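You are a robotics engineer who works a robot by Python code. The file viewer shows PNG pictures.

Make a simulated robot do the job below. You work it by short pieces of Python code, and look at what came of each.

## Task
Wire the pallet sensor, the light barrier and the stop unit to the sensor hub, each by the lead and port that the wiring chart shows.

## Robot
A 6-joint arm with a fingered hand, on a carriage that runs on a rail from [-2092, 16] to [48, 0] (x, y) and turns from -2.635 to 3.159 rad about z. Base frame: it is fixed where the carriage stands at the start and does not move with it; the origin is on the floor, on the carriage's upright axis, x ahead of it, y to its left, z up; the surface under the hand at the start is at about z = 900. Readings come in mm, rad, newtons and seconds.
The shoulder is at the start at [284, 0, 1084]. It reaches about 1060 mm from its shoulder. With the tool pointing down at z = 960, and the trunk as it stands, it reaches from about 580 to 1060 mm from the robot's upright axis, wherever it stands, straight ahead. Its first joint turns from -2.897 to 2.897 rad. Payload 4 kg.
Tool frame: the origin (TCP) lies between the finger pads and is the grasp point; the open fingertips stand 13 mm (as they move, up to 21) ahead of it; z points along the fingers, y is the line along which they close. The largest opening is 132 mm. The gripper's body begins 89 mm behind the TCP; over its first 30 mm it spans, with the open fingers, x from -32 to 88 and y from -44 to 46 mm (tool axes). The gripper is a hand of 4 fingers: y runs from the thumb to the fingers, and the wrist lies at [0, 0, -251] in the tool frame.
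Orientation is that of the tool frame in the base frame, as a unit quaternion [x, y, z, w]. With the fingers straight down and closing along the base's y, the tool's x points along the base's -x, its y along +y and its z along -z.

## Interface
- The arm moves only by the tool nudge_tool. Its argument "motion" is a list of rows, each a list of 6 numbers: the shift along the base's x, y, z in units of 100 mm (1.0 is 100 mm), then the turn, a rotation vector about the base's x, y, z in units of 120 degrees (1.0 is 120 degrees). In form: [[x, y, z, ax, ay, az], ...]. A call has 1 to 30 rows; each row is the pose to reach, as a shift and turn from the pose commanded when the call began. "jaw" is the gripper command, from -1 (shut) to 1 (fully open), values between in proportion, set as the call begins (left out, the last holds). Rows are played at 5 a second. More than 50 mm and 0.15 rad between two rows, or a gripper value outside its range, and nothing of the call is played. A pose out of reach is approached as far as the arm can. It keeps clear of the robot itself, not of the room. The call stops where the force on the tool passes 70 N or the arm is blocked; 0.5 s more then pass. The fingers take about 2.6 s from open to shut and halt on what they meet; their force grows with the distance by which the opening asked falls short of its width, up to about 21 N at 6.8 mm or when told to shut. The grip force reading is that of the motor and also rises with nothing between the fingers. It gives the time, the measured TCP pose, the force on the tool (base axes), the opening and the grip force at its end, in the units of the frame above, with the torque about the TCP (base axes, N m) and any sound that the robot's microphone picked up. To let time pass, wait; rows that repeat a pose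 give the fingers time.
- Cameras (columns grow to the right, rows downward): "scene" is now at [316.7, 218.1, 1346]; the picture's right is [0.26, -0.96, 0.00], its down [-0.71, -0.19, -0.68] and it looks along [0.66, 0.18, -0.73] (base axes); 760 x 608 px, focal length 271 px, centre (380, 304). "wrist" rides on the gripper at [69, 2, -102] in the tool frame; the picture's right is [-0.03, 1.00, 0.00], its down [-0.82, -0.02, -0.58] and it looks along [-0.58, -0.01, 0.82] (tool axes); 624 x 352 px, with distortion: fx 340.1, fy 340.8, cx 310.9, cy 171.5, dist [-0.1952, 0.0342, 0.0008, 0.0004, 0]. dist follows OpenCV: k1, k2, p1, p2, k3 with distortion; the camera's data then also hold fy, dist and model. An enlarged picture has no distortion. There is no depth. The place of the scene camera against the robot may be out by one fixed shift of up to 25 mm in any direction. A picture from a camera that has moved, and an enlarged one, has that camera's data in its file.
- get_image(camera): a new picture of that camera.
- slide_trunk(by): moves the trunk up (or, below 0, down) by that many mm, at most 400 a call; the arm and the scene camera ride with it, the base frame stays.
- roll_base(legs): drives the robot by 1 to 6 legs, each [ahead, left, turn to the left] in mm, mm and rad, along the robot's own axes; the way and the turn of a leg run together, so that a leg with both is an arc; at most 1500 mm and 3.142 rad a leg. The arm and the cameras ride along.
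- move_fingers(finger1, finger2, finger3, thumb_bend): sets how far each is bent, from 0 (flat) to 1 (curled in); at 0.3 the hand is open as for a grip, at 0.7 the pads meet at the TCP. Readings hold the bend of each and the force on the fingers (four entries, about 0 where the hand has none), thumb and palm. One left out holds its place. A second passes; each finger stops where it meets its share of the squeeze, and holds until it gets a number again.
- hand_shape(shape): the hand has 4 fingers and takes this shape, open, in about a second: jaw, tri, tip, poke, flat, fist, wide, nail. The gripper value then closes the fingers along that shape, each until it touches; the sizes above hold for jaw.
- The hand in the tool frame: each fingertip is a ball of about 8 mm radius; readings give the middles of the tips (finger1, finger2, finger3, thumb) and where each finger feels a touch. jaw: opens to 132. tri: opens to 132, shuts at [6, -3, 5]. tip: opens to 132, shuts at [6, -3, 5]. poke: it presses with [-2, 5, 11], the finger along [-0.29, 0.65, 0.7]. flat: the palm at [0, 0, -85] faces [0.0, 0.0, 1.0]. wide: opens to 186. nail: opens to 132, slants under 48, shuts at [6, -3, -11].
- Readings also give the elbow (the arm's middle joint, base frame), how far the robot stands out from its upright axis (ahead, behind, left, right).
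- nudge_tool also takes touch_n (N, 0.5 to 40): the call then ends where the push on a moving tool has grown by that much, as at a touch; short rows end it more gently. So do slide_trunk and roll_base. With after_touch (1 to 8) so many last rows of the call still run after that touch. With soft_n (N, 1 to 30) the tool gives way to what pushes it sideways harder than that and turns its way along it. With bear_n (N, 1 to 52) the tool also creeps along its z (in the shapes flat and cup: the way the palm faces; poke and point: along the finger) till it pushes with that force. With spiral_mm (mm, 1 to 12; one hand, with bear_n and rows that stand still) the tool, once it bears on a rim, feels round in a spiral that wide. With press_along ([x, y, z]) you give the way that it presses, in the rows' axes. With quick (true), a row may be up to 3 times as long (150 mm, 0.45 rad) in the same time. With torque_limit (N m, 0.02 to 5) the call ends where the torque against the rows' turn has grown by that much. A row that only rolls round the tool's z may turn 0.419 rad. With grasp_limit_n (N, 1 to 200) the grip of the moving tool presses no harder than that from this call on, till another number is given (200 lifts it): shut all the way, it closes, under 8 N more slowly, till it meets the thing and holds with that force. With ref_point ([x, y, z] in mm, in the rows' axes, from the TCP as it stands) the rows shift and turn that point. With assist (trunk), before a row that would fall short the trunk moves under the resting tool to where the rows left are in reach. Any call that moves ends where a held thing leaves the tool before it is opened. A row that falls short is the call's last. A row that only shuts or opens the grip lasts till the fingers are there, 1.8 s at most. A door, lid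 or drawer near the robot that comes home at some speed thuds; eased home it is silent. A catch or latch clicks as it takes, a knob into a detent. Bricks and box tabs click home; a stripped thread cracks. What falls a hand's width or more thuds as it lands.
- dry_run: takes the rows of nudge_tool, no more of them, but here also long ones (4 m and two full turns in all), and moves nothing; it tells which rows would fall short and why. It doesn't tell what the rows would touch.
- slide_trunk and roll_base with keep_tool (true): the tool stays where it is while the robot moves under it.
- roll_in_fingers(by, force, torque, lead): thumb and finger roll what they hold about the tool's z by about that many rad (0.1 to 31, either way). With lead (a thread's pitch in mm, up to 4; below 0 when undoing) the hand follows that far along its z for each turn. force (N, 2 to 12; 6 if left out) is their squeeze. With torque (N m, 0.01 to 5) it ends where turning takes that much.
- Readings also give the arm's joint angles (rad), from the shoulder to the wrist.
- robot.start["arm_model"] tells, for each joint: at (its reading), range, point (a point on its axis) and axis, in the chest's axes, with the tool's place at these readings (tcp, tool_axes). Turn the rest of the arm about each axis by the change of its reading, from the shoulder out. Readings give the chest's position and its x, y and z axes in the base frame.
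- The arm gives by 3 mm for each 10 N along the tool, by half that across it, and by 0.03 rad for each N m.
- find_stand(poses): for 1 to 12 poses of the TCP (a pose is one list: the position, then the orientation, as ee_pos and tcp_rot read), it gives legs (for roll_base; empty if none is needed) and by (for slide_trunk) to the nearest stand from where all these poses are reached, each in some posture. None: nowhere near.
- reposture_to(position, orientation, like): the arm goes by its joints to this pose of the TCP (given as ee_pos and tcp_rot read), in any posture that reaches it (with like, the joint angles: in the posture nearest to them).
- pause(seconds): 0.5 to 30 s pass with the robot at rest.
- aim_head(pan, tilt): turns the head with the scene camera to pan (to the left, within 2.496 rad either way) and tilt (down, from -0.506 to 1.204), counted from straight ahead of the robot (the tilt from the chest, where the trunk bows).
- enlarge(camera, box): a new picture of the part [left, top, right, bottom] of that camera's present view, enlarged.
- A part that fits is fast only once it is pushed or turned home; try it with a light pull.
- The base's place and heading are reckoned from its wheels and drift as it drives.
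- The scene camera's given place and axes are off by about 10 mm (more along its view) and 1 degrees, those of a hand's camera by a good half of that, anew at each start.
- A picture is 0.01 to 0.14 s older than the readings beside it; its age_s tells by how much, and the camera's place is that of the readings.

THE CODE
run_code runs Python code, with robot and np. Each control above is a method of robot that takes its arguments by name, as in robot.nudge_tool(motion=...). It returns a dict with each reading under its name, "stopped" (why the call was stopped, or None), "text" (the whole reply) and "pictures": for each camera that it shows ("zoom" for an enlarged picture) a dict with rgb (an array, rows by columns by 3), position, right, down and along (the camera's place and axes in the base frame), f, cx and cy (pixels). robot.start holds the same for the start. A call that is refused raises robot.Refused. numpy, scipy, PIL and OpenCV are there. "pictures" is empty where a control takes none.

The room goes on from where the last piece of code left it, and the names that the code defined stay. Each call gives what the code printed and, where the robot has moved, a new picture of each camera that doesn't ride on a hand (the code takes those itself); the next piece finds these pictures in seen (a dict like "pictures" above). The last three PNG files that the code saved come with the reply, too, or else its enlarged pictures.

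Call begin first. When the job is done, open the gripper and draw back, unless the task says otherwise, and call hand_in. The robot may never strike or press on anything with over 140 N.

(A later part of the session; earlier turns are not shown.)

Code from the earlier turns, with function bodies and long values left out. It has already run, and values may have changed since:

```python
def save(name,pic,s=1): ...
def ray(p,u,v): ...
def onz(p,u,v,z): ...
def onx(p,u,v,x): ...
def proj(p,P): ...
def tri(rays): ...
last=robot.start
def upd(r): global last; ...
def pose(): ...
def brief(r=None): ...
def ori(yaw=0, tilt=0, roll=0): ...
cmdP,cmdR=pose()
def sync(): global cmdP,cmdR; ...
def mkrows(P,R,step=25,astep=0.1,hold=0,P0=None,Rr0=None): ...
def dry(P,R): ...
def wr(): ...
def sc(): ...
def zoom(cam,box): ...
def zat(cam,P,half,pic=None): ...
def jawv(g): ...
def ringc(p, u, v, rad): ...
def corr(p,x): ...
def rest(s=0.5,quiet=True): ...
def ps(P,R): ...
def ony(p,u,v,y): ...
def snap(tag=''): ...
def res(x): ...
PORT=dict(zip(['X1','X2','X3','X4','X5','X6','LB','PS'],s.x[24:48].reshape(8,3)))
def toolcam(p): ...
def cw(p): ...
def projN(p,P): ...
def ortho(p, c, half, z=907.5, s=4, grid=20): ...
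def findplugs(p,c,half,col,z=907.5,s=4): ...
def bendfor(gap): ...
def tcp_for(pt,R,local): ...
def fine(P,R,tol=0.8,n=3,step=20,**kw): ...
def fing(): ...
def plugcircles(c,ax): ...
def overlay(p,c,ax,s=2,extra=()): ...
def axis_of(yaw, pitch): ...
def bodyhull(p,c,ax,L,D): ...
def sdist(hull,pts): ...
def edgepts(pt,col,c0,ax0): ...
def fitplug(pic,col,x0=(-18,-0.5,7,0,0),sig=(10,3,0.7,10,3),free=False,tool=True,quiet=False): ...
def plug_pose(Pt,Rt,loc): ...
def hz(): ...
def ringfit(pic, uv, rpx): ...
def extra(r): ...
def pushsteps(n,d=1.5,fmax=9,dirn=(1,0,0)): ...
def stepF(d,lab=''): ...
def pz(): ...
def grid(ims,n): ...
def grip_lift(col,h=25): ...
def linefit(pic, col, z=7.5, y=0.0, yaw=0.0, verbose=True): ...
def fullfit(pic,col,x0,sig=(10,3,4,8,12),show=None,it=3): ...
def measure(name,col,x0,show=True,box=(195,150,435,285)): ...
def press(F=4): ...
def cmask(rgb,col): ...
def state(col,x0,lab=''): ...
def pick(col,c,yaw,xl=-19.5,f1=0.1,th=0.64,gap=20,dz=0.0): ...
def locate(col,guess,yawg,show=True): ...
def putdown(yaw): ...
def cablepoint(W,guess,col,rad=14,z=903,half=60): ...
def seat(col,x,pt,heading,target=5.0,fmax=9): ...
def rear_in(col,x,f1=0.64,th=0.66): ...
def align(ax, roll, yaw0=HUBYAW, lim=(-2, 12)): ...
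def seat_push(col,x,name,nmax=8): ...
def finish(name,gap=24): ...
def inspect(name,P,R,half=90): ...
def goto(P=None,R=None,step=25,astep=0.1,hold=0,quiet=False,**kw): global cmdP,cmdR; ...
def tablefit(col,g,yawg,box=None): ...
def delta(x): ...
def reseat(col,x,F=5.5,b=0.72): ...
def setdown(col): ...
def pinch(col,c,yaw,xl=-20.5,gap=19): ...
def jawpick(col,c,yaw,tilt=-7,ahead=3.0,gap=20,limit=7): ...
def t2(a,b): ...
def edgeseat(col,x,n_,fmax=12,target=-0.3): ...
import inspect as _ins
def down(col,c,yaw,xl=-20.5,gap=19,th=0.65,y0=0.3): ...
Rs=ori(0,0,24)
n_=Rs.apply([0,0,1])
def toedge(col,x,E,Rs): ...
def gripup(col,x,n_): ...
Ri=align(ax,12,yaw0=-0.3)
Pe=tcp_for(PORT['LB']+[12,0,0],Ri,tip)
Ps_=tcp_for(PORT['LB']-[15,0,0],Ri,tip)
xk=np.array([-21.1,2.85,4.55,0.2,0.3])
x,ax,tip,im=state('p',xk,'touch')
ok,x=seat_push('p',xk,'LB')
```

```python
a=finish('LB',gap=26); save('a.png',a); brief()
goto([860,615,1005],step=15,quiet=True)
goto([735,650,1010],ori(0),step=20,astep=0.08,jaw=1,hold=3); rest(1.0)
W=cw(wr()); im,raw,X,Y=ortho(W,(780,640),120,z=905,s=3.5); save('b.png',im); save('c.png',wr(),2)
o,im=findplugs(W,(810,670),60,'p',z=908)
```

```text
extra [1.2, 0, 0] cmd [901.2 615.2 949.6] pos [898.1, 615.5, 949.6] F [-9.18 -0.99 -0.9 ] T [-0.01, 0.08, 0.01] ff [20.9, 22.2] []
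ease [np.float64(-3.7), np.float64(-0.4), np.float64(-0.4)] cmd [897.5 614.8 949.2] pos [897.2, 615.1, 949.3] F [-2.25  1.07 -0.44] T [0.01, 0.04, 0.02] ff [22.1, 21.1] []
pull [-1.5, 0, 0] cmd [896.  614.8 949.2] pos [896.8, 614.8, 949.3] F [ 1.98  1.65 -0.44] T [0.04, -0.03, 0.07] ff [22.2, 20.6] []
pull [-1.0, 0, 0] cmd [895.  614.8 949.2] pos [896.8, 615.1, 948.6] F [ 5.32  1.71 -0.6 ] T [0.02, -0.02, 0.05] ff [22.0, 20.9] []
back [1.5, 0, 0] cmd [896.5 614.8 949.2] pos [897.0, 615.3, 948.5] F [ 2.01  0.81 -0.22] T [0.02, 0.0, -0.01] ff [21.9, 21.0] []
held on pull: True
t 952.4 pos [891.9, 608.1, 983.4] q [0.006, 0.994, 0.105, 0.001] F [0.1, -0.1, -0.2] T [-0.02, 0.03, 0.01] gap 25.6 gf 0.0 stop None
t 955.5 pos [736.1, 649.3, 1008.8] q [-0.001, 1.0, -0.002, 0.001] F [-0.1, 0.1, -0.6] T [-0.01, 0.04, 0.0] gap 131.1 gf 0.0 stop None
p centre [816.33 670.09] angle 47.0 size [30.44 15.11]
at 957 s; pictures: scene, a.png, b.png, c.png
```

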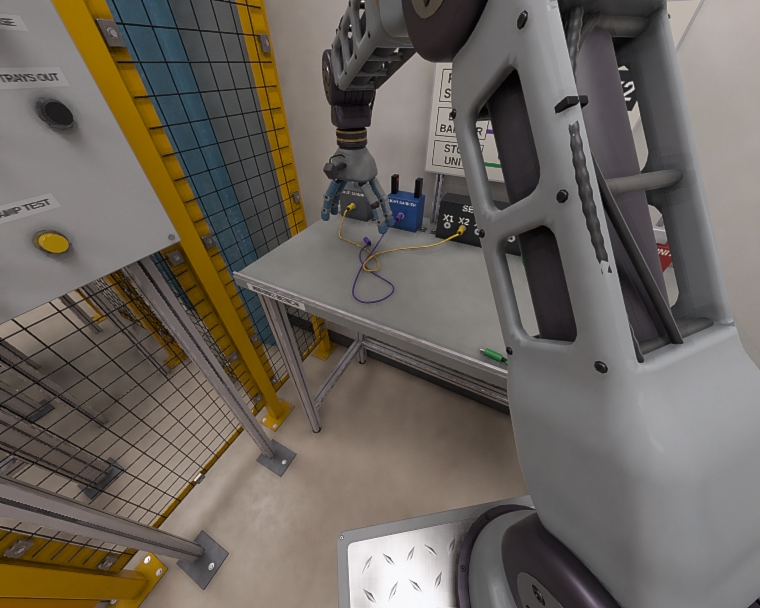

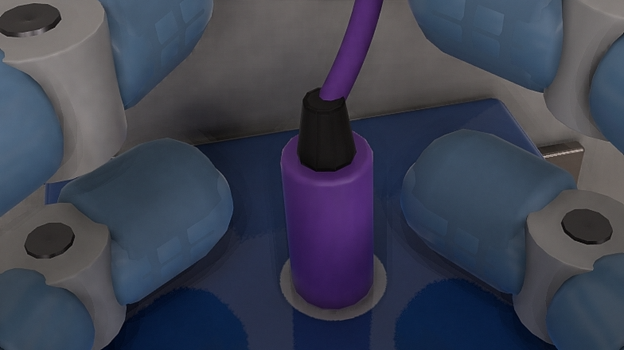

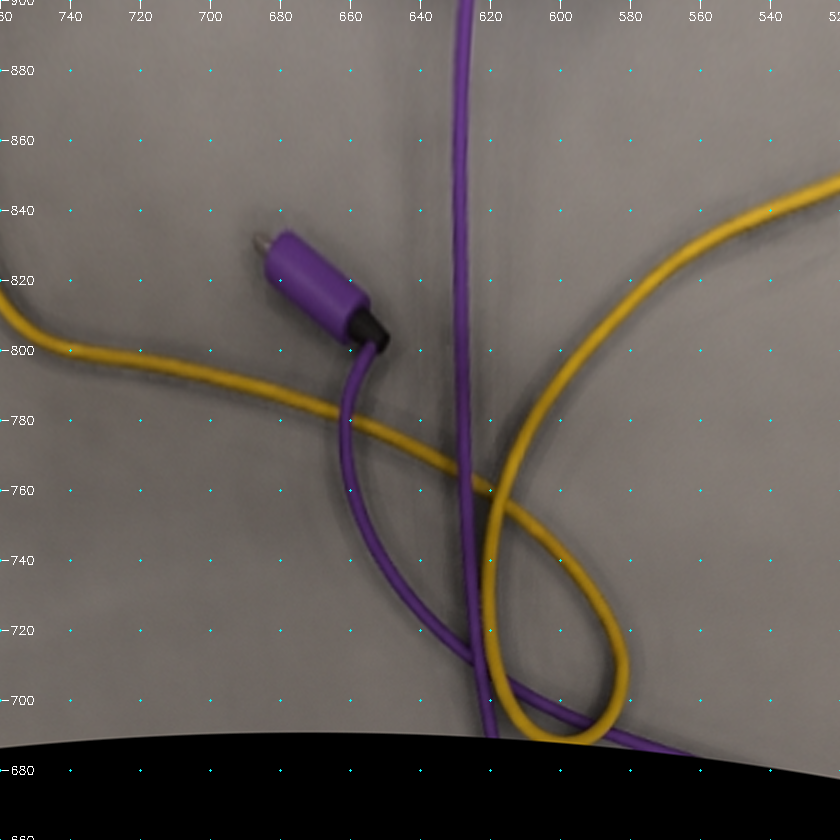

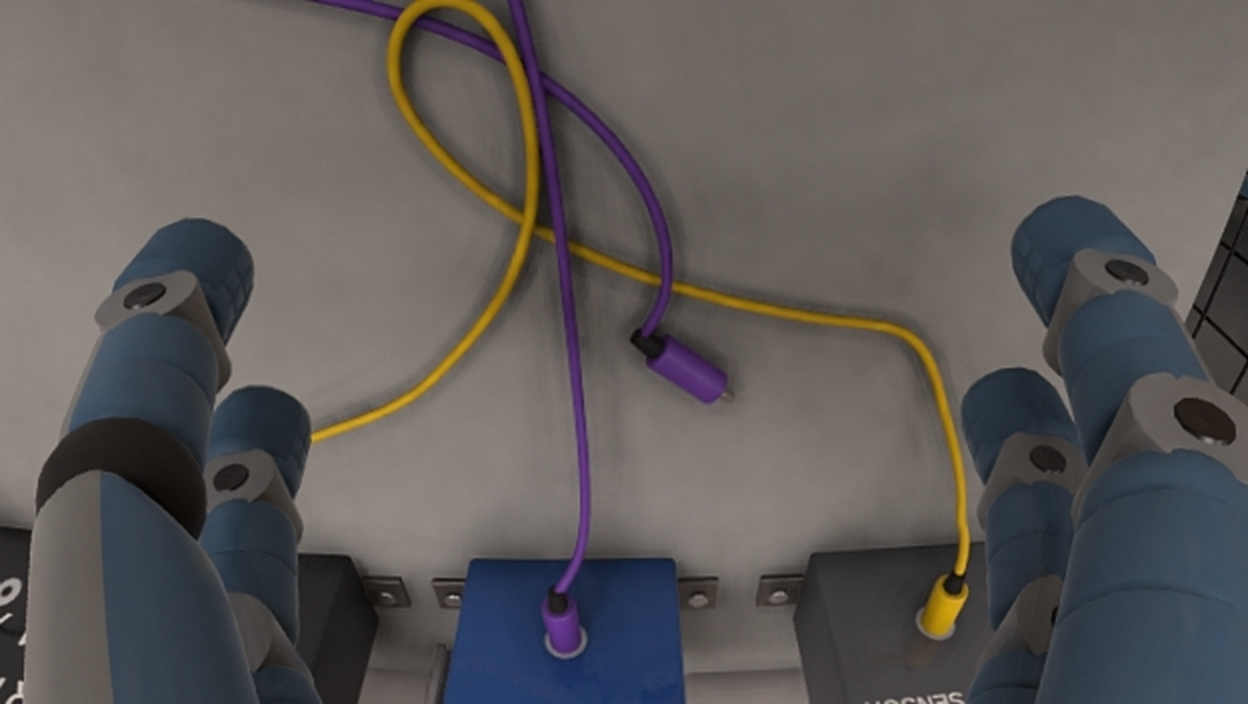

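```python
cB=np.array([816.0,669.8]); yB=47
Rg=ori(yB)
goto(tcp_for([cB[0],cB[1],985],Rg,[-20.5,0,7]),Rg,step=20,astep=0.1,hold=1)
upd(robot.move_fingers(finger1=0.1,thumb_bend=0.3,finger2=bendfor(17),finger3=bendfor(17))); rest(2.5)
goto(cmdP+[0,0,-45],step=10,hold=1); rest(0.5)
print(last['fingertips'])
c,yaw,x,im=tablefit('p',cB,yB); save('a.png',im); save('b.png',wr(),2)
```

```text
t 958.9 pos [802.2, 654.2, 992.0] q [-0.4, 0.917, 0.001, 0.003] F [0.4, 0.1, 0.4] T [0.02, 0.01, -0.03] gap 131.2 gf 0.0 stop None
t 964.3 pos [802.3, 654.1, 946.2] q [-0.4, 0.917, 0.001, 0.002] F [-0.7, 0.5, 0.3] T [-0.02, -0.01, 0.0] gap 157.2 gf 0.0 stop None
[[17.8, 94.4, -6.6], [-18.2, 17.7, 4.7], [-18.1, -18.6, 6.0], [17.6, -77.4, 3.6]]
full [-20.14   0.37  40.13   2.86   0.11] n 60 med 0.23 tip [-43.26   1.53  40.18]
plug [815.84 669.35 906.26] on table [815.03 668.47 908.  ] heading 49.99785546326403
at 965 s; pictures: scene, a.png, b.png
```

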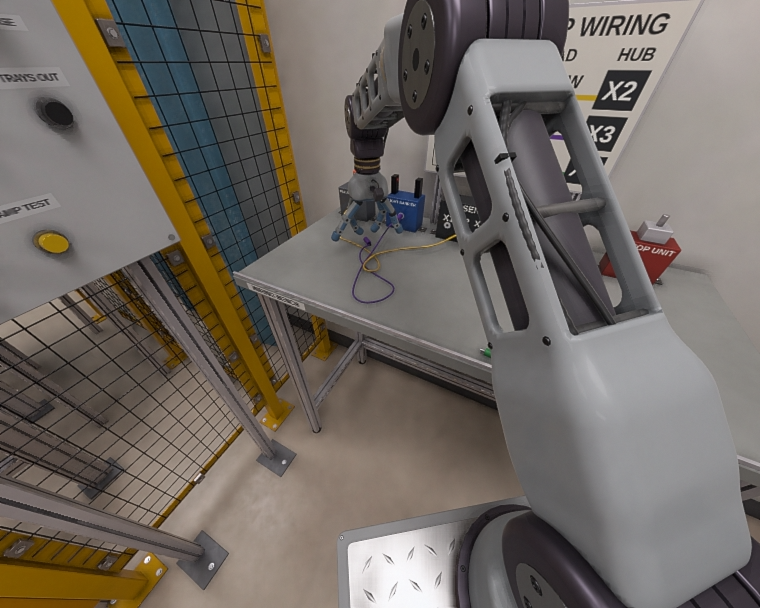

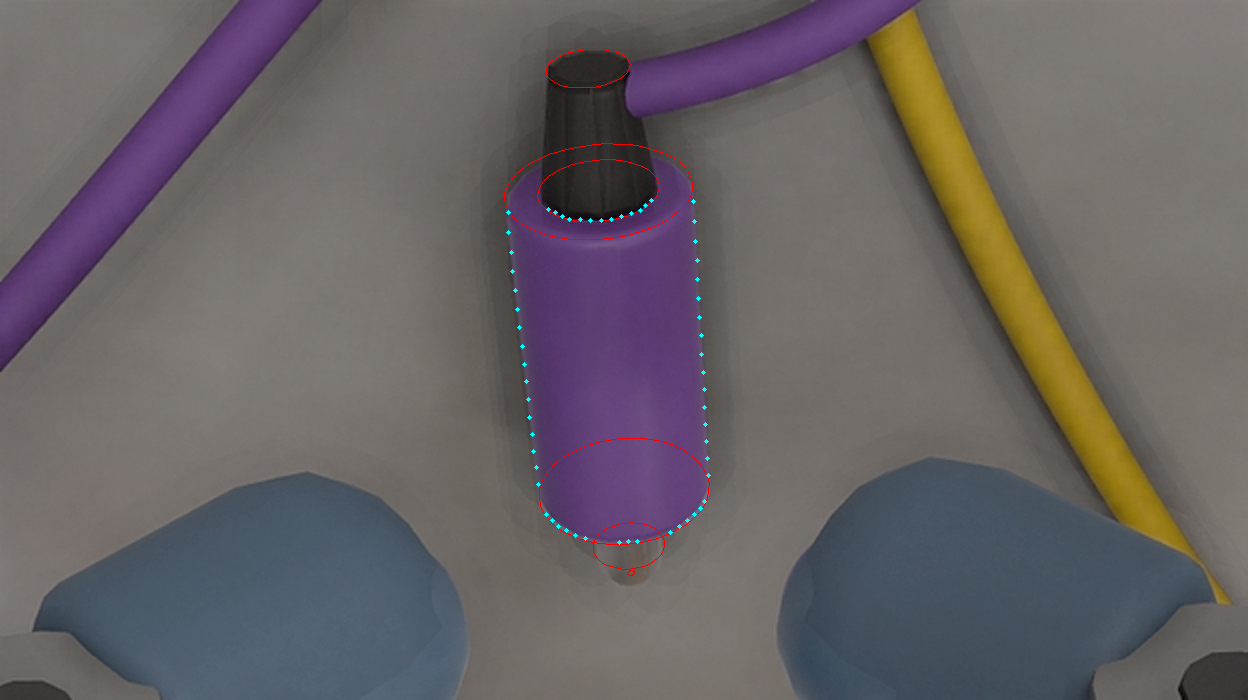

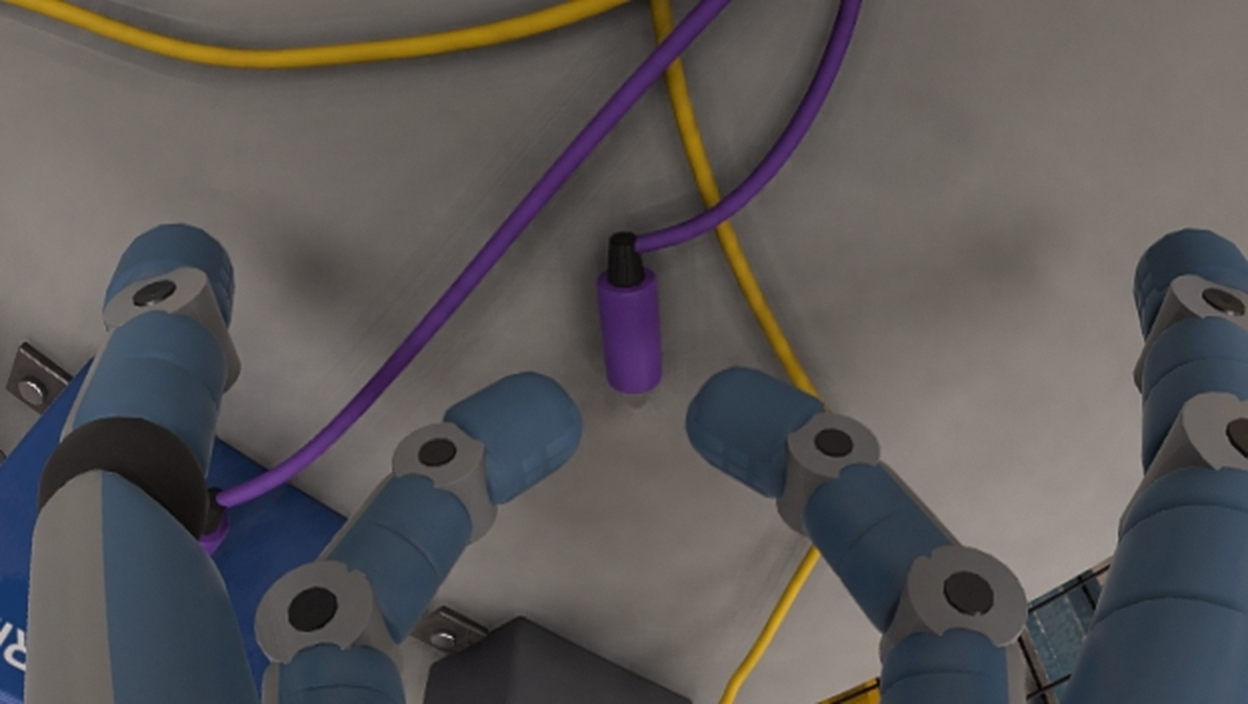

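```python
src=_ins.getsource(pinch).replace('def pinch(col,c,yaw,xl=-20.5,gap=19):','def pinch2(col,c,yaw,xl=-20.5,gap=19,th=0.65):').replace('thumb_bend=0.65','thumb_bend=th')
exec(src)
x,ax,tip,d=pinch2('p',c,yaw,gap=17,th=0.22); save('b.png',wr(),2)
```

```text
t 968.3 pos [801.5, 652.8, 924.2] q [-0.424, 0.906, 0.001, 0.003] F [-1.0, 0.8, -0.1] T [0.03, -0.02, -0.01] gap 165.1 gf 0.1 stop None
down t 971.1 ff [0.1, 0.7, 0.9, 0.0] tips [[-17.5, 17.9, 5.4], [-18.0, -18.5, 6.0]] touch [None, [-15.3, 16.9, 15.3], [-16.4, -16.9, 15.2], None] full [-21.11   0.8    7.34  -0.14   0.06] n 60 med 0.23 tip [-44.26   0.74   7.36]
STOP stopped in row 2: the held thing left the tool; the commanded pose is now the measured one
[0.1, 0.0, 0.1, 0.0, 0.0, 0.1] [802.3, 652.9, 914.4]
closed t 972.9 ff [0.0, 5.8, 5.7, 0.0] tips [[-17.9, 11.4, 6.1], [-18.4, -13.2, 7.1]] touch [None, [-18.0, 6.7, 6.6], [-18.0, -6.5, 7.6], None] full [-21.13   0.31   8.25  -0.21   0.12] n 39 med 0.25 tip [-44.28   0.22   8.3 ]
   delta 1.6 ahead 3.0
lifted t 973.9 ff [0.1, 5.7, 5.5, 0.1] tips [[-17.9, 11.4, 6.1], [-18.4, -13.2, 7.1]] touch [None, [-18.0, 6.0, 6.7], [-17.8, -7.6, 7.0], None] full [-21.6    0.25   8.84  -0.12  -0.28] n 38 med 0.24 tip [-44.75   0.2    8.73]
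   delta 2.3 ahead 3.4
at 974 s; pictures: scene, a.png, b.png
```

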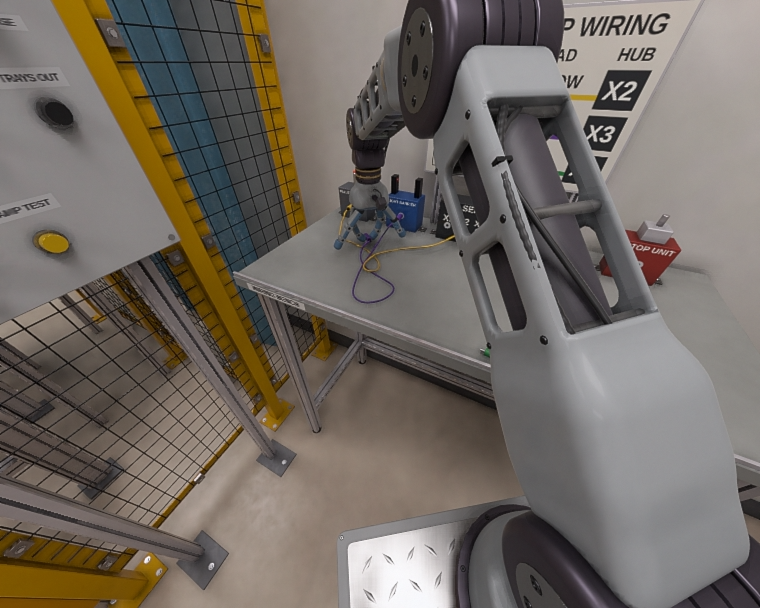

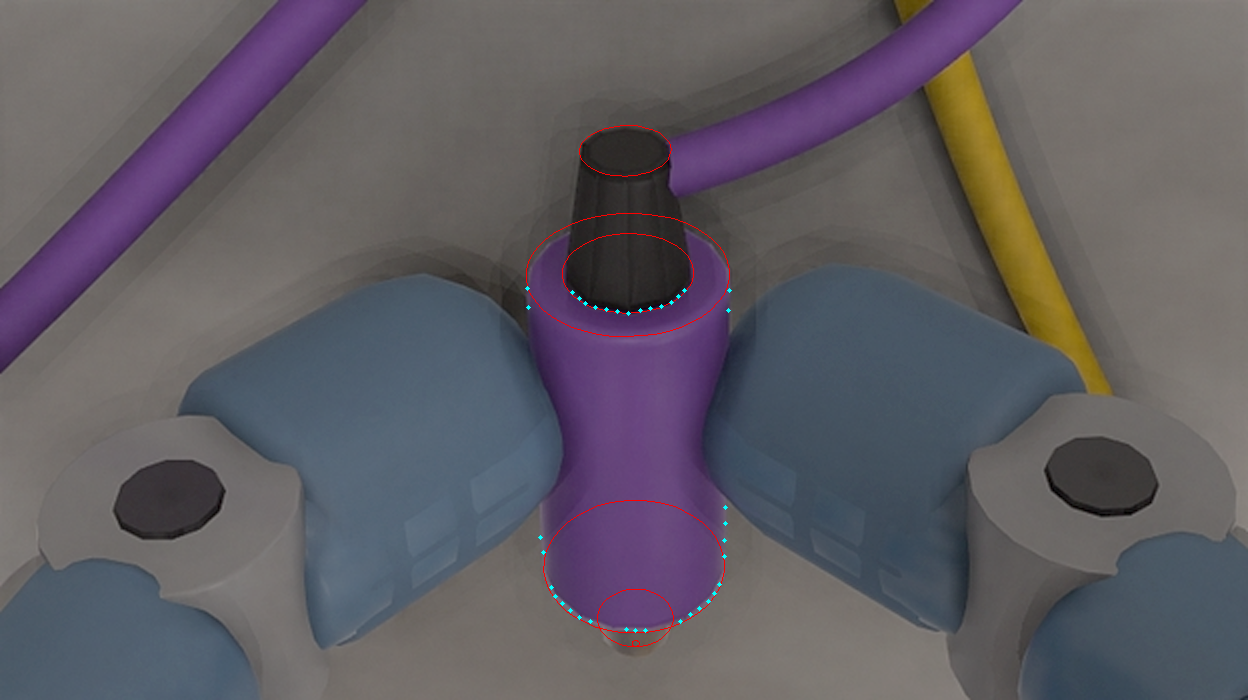

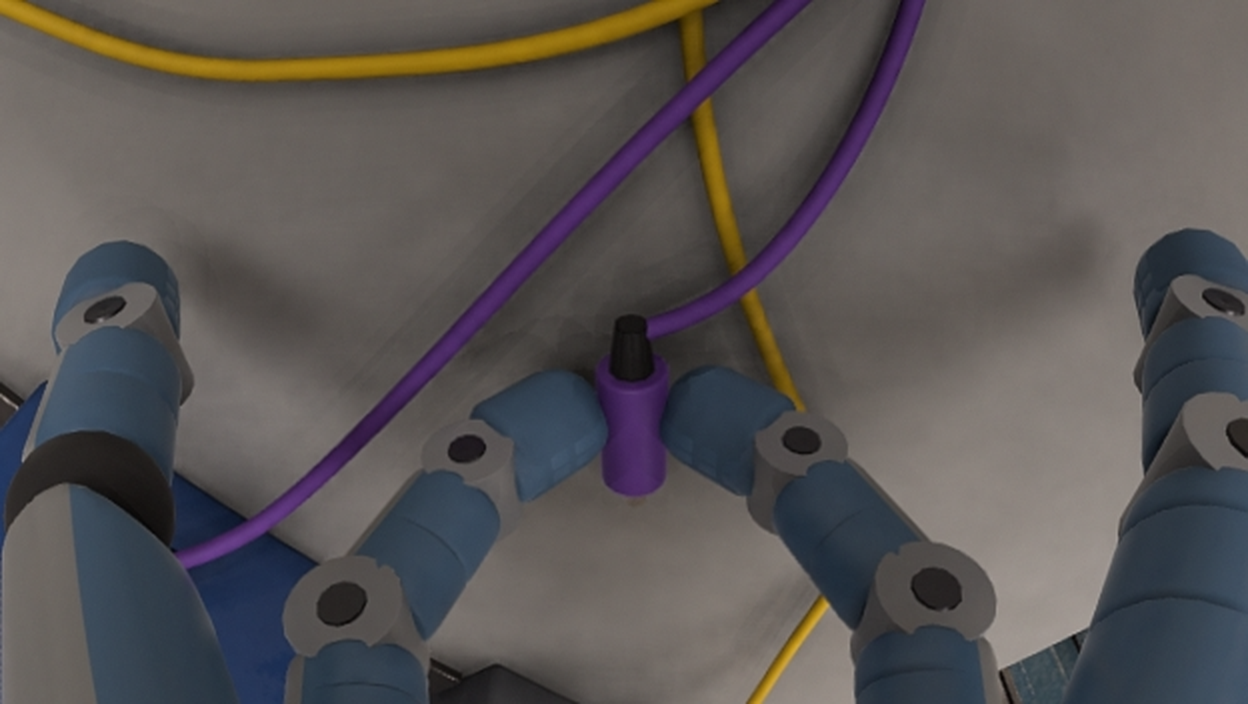

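```python
goto([cmdP[0],cmdP[1],936],step=4,quiet=True)
goto([797,675,936],ori(0),step=6,astep=0.06,hold=1); x,ax,tip,im=state('p',x,'turned'); d=delta(x)
if tip is not None and d<4:
    x,ax,tip,im=rear_in('p',x,f1=0.65,th=0.66); delta(x); print(last['fingertips'])
    if last['fingertips'][3][1]<-22: x,ax,tip,im=rear_in('p',x,f1=0.65,th=0.66); print(last['fingertips'])
    goto(jaw=-1,hold=2,grasp_limit_n=4.5); x,ax,tip,im=state('p',x,'jaw'); delta(x)
    save('a.png',im)
```

```text
t 978.2 pos [797.2, 674.5, 936.1] q [0.002, 1.0, 0.001, 0.001] F [-0.9, 0.8, 0.5] T [0.03, 0.01, -0.01] gap 166.1 gf 5.3 stop None
turned t 978.2 ff [0.1, 5.7, 5.7, 0.0] tips [[-17.9, 11.4, 6.1], [-18.4, -13.2, 7.1]] touch [None, [-18.4, 5.3, 6.7], [-17.7, -6.4, 6.8], None] full [-21.6    0.23   8.89  -0.09  -0.21] n 37 med 0.27 tip [-44.75   0.2    8.8 ]
   delta 2.3 ahead 3.4
rear in t 981.3 ff [0.1, 5.7, 5.6, 0.0] tips [[-17.9, 11.4, 6.1], [-18.4, -13.2, 7.1]] touch [None, [-18.4, 5.8, 7.0], [-17.6, -6.9, 7.1], None] full [-21.7    0.24   8.99  -0.08  -0.24] n 38 med 0.25 tip [-44.85   0.2    8.89]
   delta 2.4 ahead 3.5
[[17.3, 18.3, 6.8], [-17.9, 11.4, 6.1], [-18.4, -13.2, 7.1], [17.7, -14.4, 5.6]]
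t 982.5 pos [797.2, 674.4, 936.2] q [0.001, 1.0, 0.001, 0.001] F [0.4, -0.4, 0.7] T [-0.01, 0.01, -0.01] gap 2.1 gf 4.6 stop None
jaw t 982.5 ff [0.0, 4.4, 4.4, 0.0] tips [[-17.6, 11.8, 4.5], [-18.1, -12.9, 5.6]] touch [None, [-17.7, 5.4, 5.3], [-18.4, -7.5, 6.5], None] full [-21.75   0.14   8.78   0.03  -0.29] n 38 med 0.26 tip [-44.89   0.15   8.66]
   delta 3.7 ahead 3.9
at 983 s; pictures: scene, a.png
```

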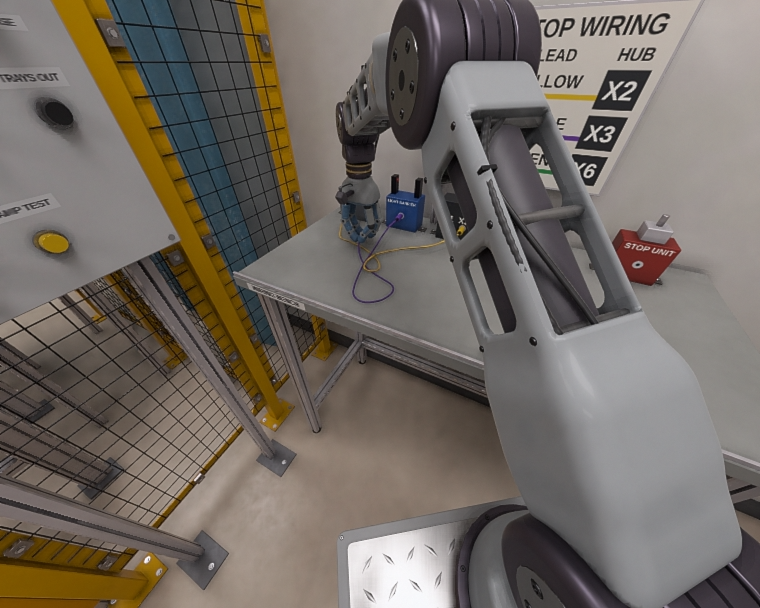

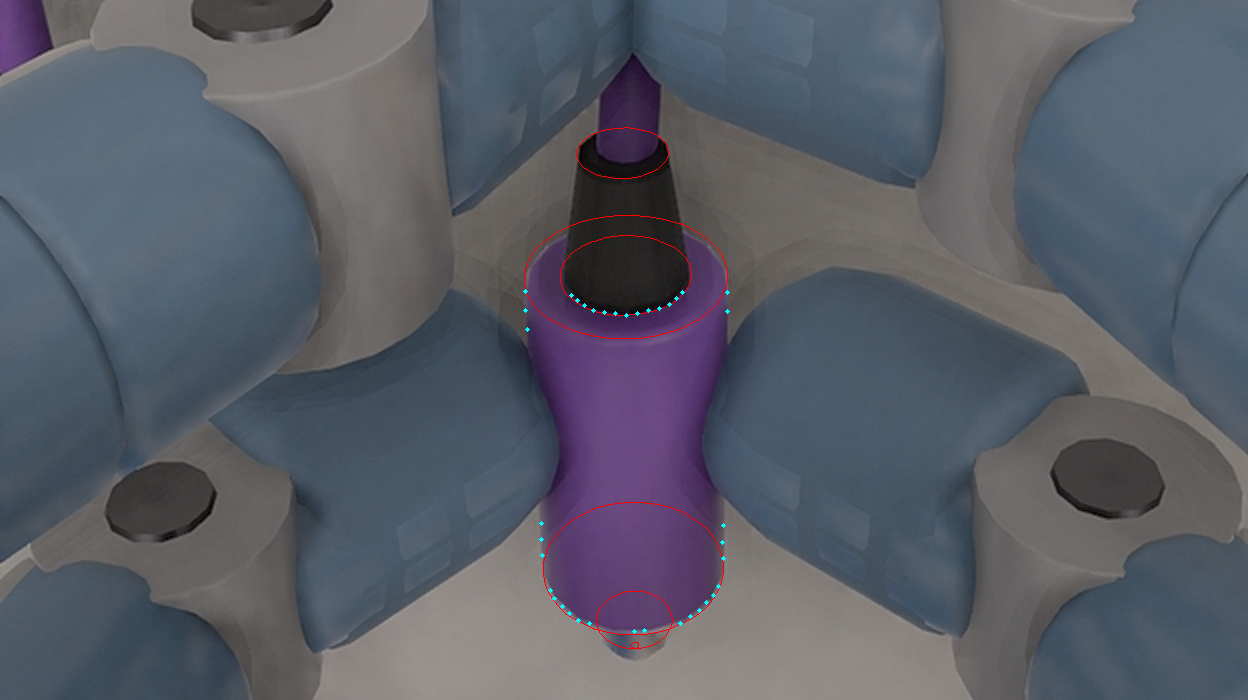

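```python
goto([830,690,980],step=8,quiet=True); x,ax,tip,im=state('p',x,'up1')
goto([865,710,1018],Rs,step=8,astep=0.05,hold=1); x,ax,tip,im=state('p',x,'up'); d=delta(x)
if tip is not None and x[2]<10.5:
    goto([919,724,1020],step=8,quiet=True)
    x,ax,tip,im=toedge('p',x,(939.5,735.7,994.6),Rs)
    if tip is not None and x[2]<10.5:
        goto(cmdP+7*n_,step=2,hold=1)
        x,ax,tip,im=edgeseat('p',x,n_)
save('a.png',im); save('b.png',wr(),2)
```

```text
up1 t 984.6 ff [0.0, 4.4, 4.5, 0.0] tips [[-17.6, 11.8, 4.5], [-18.1, -12.9, 5.6]] touch [None, [-18.4, 5.7, 6.5], [-17.6, -6.8, 6.2], None] full [-21.99   0.14   8.93  -0.03  -0.88] n 39 med 0.25 tip [-45.14   0.13   8.57]
t 986.7 pos [865.7, 709.1, 1017.7] q [0.001, 0.978, 0.208, 0.0] F [0.3, 0.3, 0.0] T [0.04, 0.0, 0.01] gap 2.2 gf 4.5 stop None
up t 986.7 ff [0.0, 4.4, 4.5, 0.0] tips [[-17.6, 11.8, 4.5], [-18.1, -12.9, 5.6]] touch [None, [-18.1, 5.5, 5.2], [-18.5, -6.9, 5.6], None] full [-21.52   0.14   8.53   0.08  -0.64] n 40 med 0.22 tip [-44.66   0.17   8.27]
   delta 3.5 ahead 3.6
t 990.8 pos [917.6, 725.3, 1017.4] q [0.001, 0.978, 0.208, 0.0] F [0.2, 0.6, 1.0] T [-0.02, -0.03, 0.0] gap 2.2 gf 4.5 stop None
near t 990.8 ff [0.1, 4.4, 4.5, 0.0] tips [[-17.6, 11.8, 4.5], [-18.1, -12.9, 5.6]] touch [None, [-16.8, 5.9, 6.3], [-18.3, -7.4, 6.2], None] full [-21.34   0.17   8.38  -0.05  -0.39] n 39 med 0.27 tip [-44.49   0.15   8.22]
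   delta 3.4 ahead 3.5
to go [-0.56  0.06  9.68]
t 992.1 pos [918.5, 728.3, 1011.2] q [0.001, 0.978, 0.207, 0.0] F [-0.1, 0.4, -1.1] T [0.01, 0.01, -0.01] gap 2.2 gf 4.6 stop None
F [0.1  0.44 0.25]  t 992.7 ff [0.0, 4.5, 4.5, 0.0] tips [[-17.6, 11.8, 4.5], [-18.1, -12.9, 5.6]] touch [None, [-17.8, 6.1, 5.8], [-18.0, -7.9, 5.8], None] full [-21.15   0.18   8.18  -0.08  -0.2 ] n 40 med 0.24 tip [-44.3    0.15   8.1 ]
   delta 3.1 ahead 3.3
F [-0.01 -0.22  1.27]  t 993.4 ff [0.0, 5.3, 4.8, 0.1] tips [[-17.6, 11.8, 4.5], [-18.1, -12.9, 5.6]] touch [None, [-17.8, 5.7, 6.9], [-17.4, -7.5, 6.6], None] full [-21.43   0.32   8.13  -0.03  -0.33] n 38 med 0.29 tip [-44.58   0.31   8.  ]
   delta 3.1 ahead 3.6
F [ 0.35 -0.44  1.68]  t 994.2 ff [0.1, 5.8, 5.4, 0.0] tips [[-17.6, 11.8, 4.5], [-18.1, -12.9, 5.6]] touch [None, [-17.9, 6.3, 6.4], [-19.0, -6.4, 6.8], None] full [-21.39   0.33   7.82  -0.08  -0.29] n 38 med 0.28 tip [-44.54   0.29   7.7 ]
   delta 2.8 ahead 3.5
F [ 0.46 -1.22  3.45]  t 994.9 ff [0.0, 6.1, 6.2, 0.0] tips [[-17.6, 11.8, 4.5], [-18.1, -12.9, 5.6]] touch [None, [-18.6, 6.8, 6.1], [-18.2, -6.9, 5.7], None] full [-21.48   0.31   7.54  -0.14  -0.27] n 38 med 0.29 tip [-44.62   0.25   7.43]
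   delta 2.5 ahead 3.6
F [-0.02 -1.29  3.92]  t 995.6 ff [0.0, 6.1, 6.2, 0.0] tips [[-17.6, 11.8, 4.5], [-18.1, -12.9, 5.6]] touch [None, [-18.2, 7.3, 6.3], [-18.2, -7.1, 6.2], None] full [-21.47   0.3    7.53  -0.07  -0.31] n 38 med 0.26 tip [-44.62   0.27   7.4 ]
   delta 2.5 ahead 3.6
F [ 0.3  -2.12  5.13]  t 996.3 ff [0.0, 6.6, 6.7, 0.1] tips [[-17.6, 11.8, 4.5], [-17.3, -12.3, 5.4]] touch [None, [-17.2, 6.7, 6.0], [-17.8, -7.4, 6.0], None] full [-21.26   0.4    7.06  -0.08   0.01] n 38 med 0.28 tip [-44.41   0.36   7.07]
   delta 2.1 ahead 3.8
F [-0.4  -2.44  5.57]  t 997.0 ff [0.0, 6.5, 7.1, 0.0] tips [[-17.6, 11.8, 4.5], [-17.3, -12.3, 5.4]] touch [None, [-17.4, 7.1, 6.1], [-17.5, -7.2, 5.9], None] full [-21.08   0.36   6.8   -0.06   0.09] n 38 med 0.25 tip [-44.23   0.33   6.84]
   delta 1.8 ahead 3.6
F [-0.11 -3.18  6.36]  t 997.9 ff [0.2, 6.8, 7.0, 0.1] tips [[-17.6, 11.8, 4.5], [-17.3, -12.3, 5.4]] touch [None, [-17.9, 6.9, 6.4], [-17.2, -7.1, 6.0], None] full [-21.12   0.43   6.45   0.31   0.89] n 38 med 0.28 tip [-44.27   0.56   6.81]
   delta 1.4 ahead 3.7
F [-0.67 -2.26  7.28]  t 999.4 ff [0.0, 7.3, 7.1, 0.1] tips [[-18.3, 13.2, 5.2], [-18.4, -12.0, 4.2]] touch [None, [-17.8, 7.4, 5.3], [-18.7, -6.6, 5.6], None] full [-21.22   0.8    6.21   0.75   0.58] n 38 med 0.27 tip [-44.37   1.1    6.44]
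   delta 1.5 ahead 2.9
F [-0.4  -1.08  7.3 ]  t 1000.7 ff [0.1, 7.2, 6.0, 0.0] tips [[-18.1, 13.9, 5.6], [-16.9, -11.8, 4.3]] touch [None, [-19.0, 7.7, 4.8], [-18.5, -6.1, 4.7], None] full [-20.73   1.82   4.33   0.88   0.84] n 38 med 0.22 tip [-43.88   2.17   4.67]
   delta -0.7 ahead 3.2
at 1001 s; pictures: scene, a.png, b.png
```

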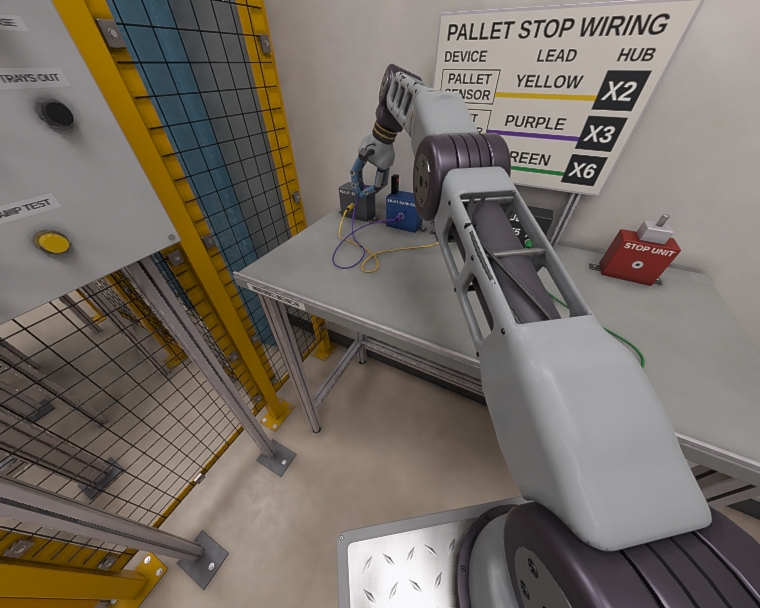

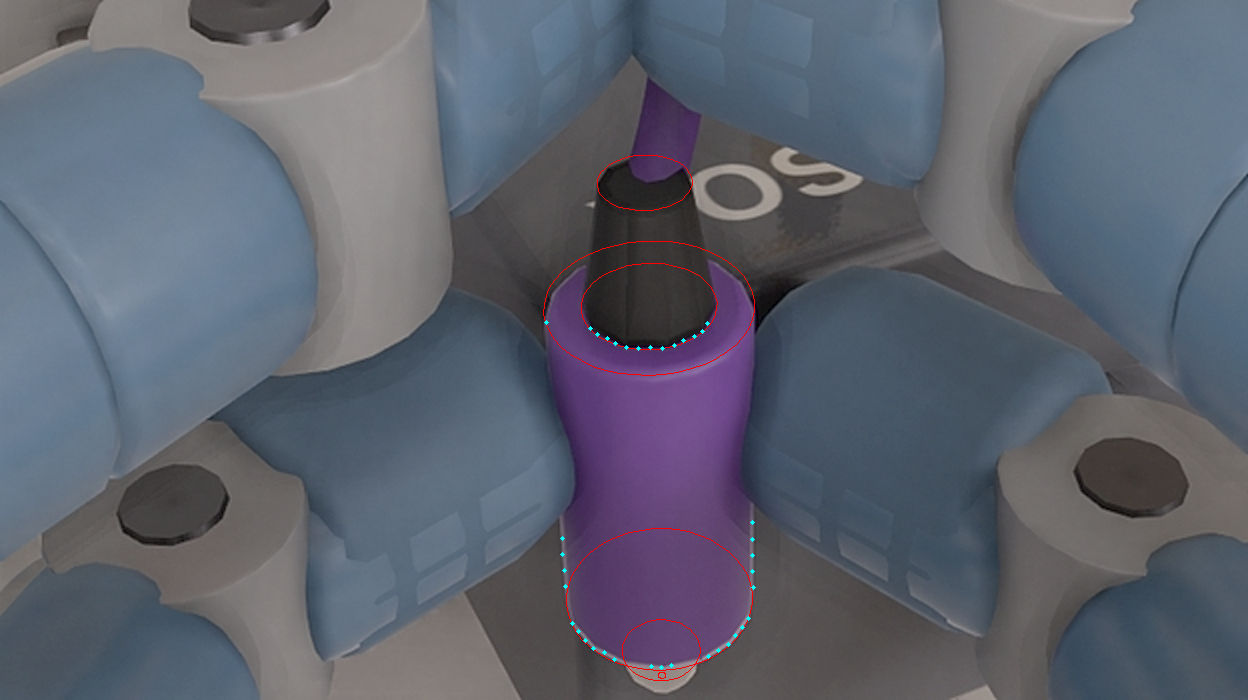

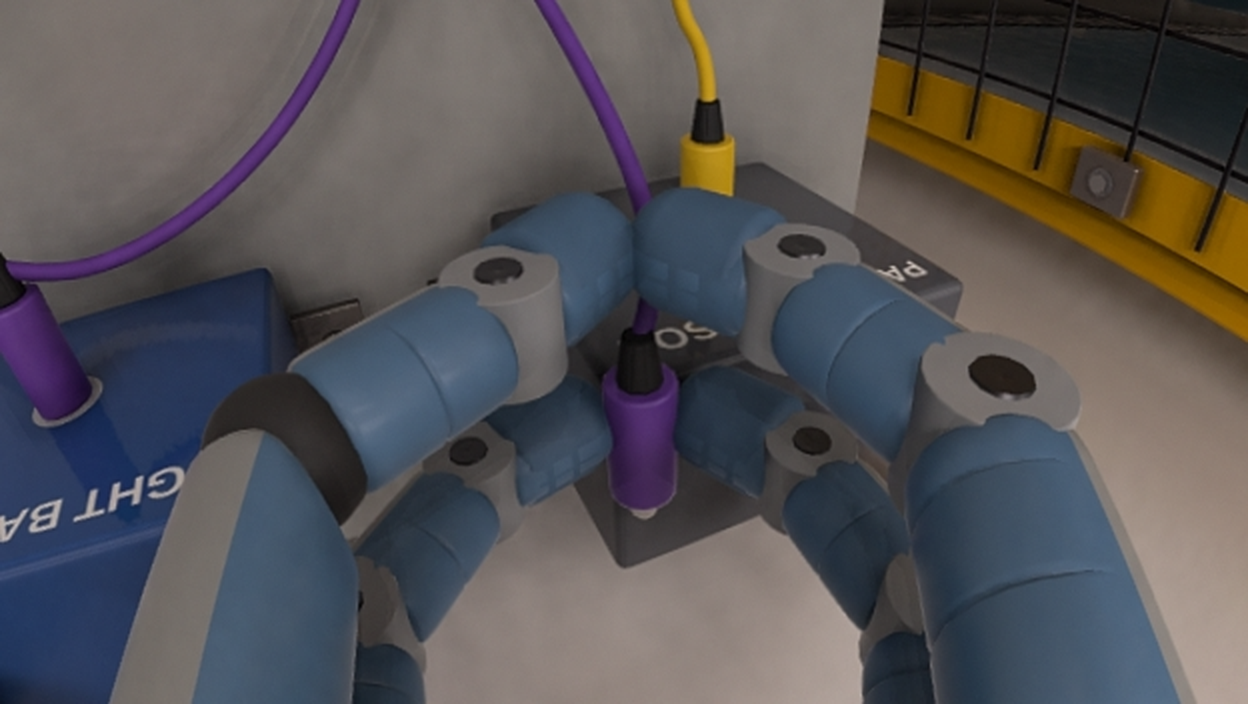

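```python
x,ax,tip,im=gripup('p',x,n_)
goto([850,715,1018],step=12,quiet=True)
goto([830,600,1015],step=15,hold=1); save('a.png',zoom('scene',(310,170,500,322)))
goto([835,480,1005],step=15,hold=1); x,ax,tip,im=state('p',x,'carried')
save('b.png',zoom('scene',(310,170,500,322))); save('c.png',wr(),2)
```

```text
full t 1002.3 ff [0.0, 20.6, 19.8, 0.0] tips [[-17.4, 14.0, 4.8], [-17.7, -9.3, 3.7]] touch [None, [-18.0, 7.8, 5.0], [-17.4, -5.2, 5.4], None] full [-20.6    2.06   4.21   0.81   0.71] n 35 med 0.31 tip [-43.74   2.39   4.5 ]
   delta -0.1 ahead 3.0
lifted t 1003.7 ff [0.1, 20.0, 20.1, 0.1] tips [[-17.4, 14.0, 4.8], [-17.7, -9.3, 3.7]] touch [None, [-17.9, 8.4, 5.0], [-18.5, -6.1, 5.3], None] full [-20.65   1.8    4.67   0.52   0.77] n 35 med 0.26 tip [-43.79   2.01   4.98]
   delta 0.4 ahead 3.1
t 1007.3 pos [829.0, 600.5, 1014.9] q [0.001, 0.978, 0.208, 0.001] F [0.3, 0.0, -0.3] T [0.0, 0.0, 0.03] gap 2.3 gf 21.0 stop None
t 1009.6 pos [834.7, 480.2, 1005.2] q [0.001, 0.978, 0.208, 0.001] F [0.9, -0.5, -0.6] T [0.0, -0.01, -0.01] gap 2.3 gf 20.8 stop None
carried t 1009.6 ff [0.0, 20.1, 20.1, 0.0] tips [[-17.4, 14.0, 4.8], [-17.7, -9.3, 3.7]] touch [None, [-17.1, 7.8, 5.4], [-17.6, -6.2, 5.1], None] full [-20.76   1.82   4.6    0.44   0.56] n 35 med 0.23 tip [-43.91   2.     4.83]
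at 1010 s; pictures: scene, a.png, b.png, c.png
```

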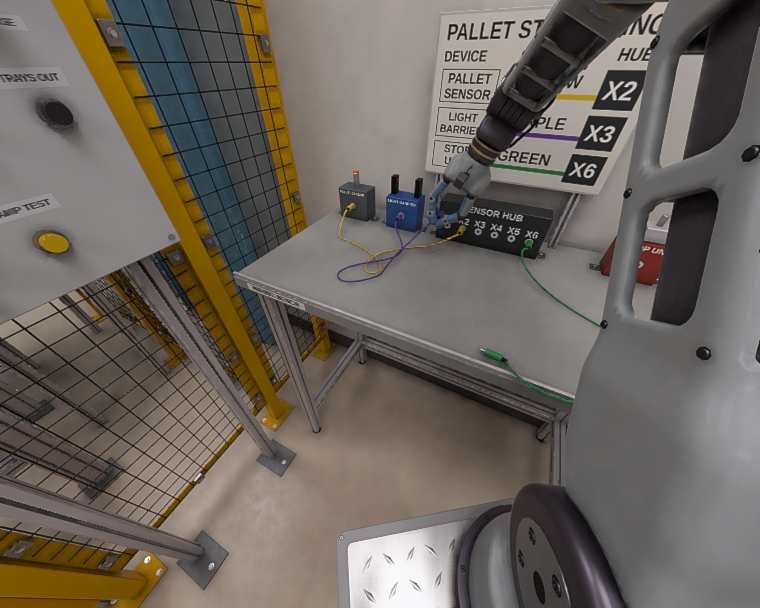

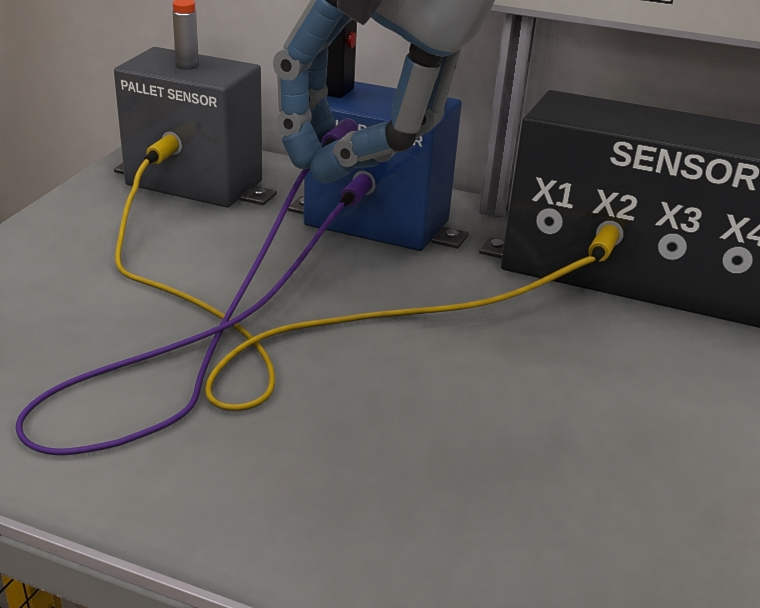

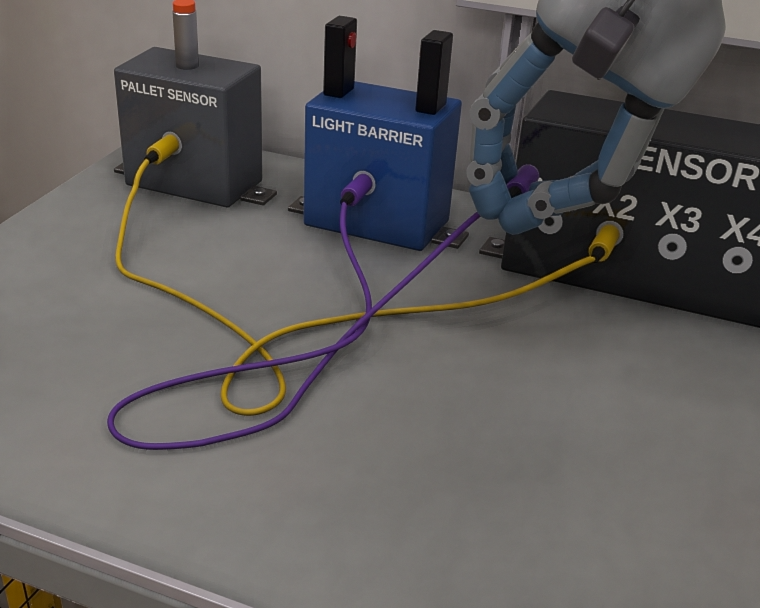

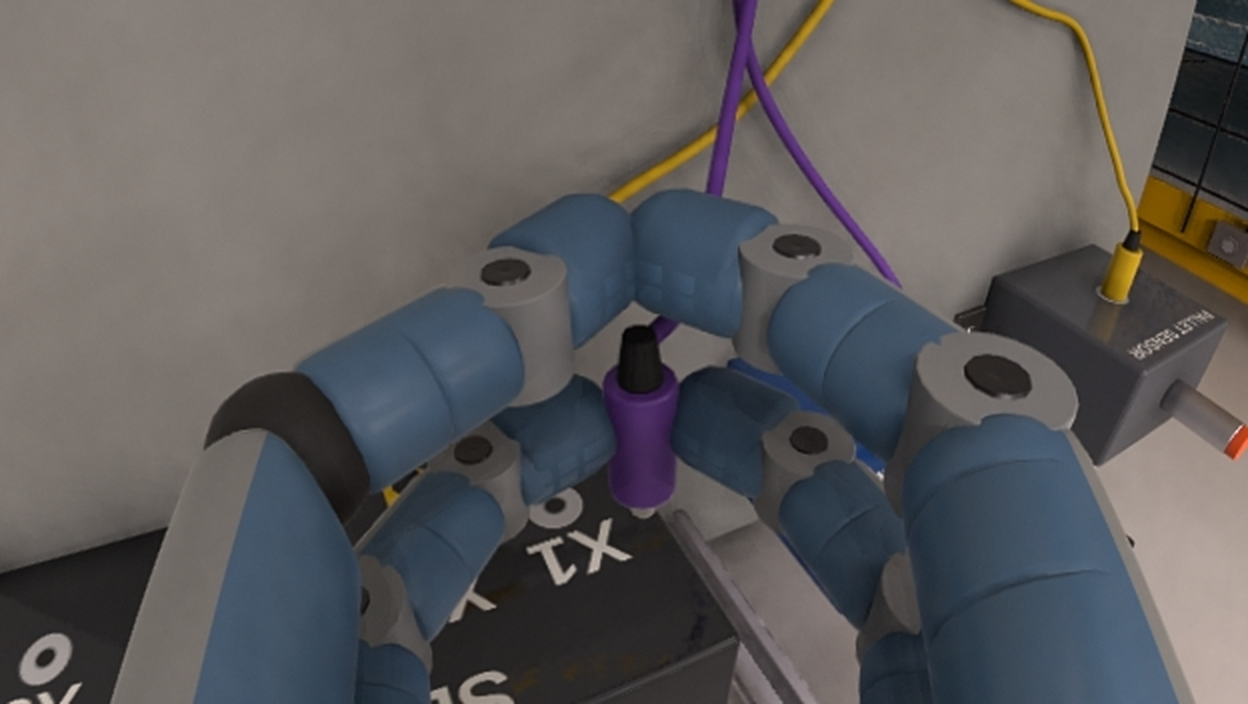

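```python
Ri=align(ax,26); Pe=tcp_for(PORT['X3']+[12,0,0],Ri,tip); print(Pe,dry(Pe,Ri)[:200])
Ps_=tcp_for(PORT['X3']-[15,0,0],Ri,tip)
goto([855,Ps_[1]-3,990],Ri,step=15,astep=0.05)
fine(Ps_,Ri,step=10)
x,ax,tip,off=measure('X3','p',x); delta(x); print(last['finger forces'])
save('b.png',wr(),2); save('c.png',zoom('scene',(400,170,550,290)))
```

```text
[898.44 391.27 947.95] every row is in reach
fingertips at the last pose, as now bent (base frame): [[880.0, 397.0, 947.0], [916.0, 404.0, 950.0], [916.0, 383.0, 940.0], [880.0, 388.0, 943.0]]
t 1011.4 pos [854.6, 386.7, 991.1] q [0.009, 0.974, 0.224, 0.006] F [-0.5, 0.3, 0.2] T [-0.01, -0.02, -0.03] gap 2.3 gf 20.8 stop None
t 1015.0 pos [871.8, 390.5, 948.0] q [0.008, 0.975, 0.223, 0.005] F [-0.1, -0.1, 0.1] T [0.02, 0.0, -0.01] gap 2.3 gf 20.8 stop None
full [-20.72   1.84   4.54   0.49   0.62] n 35 med 0.23 tip [-43.86   2.04   4.79]
port-tip by model [14.69  0.57 -0.12] by picture [14.69  0.6   0.93] plug axis [ 1.   -0.01  0.  ]
   delta 0.3 ahead 3.2
[0.0, 20.1, 20.2, 0.1, 0.0, 0.0]
at 1016 s; pictures: scene, a.png, b.png, c.png
```

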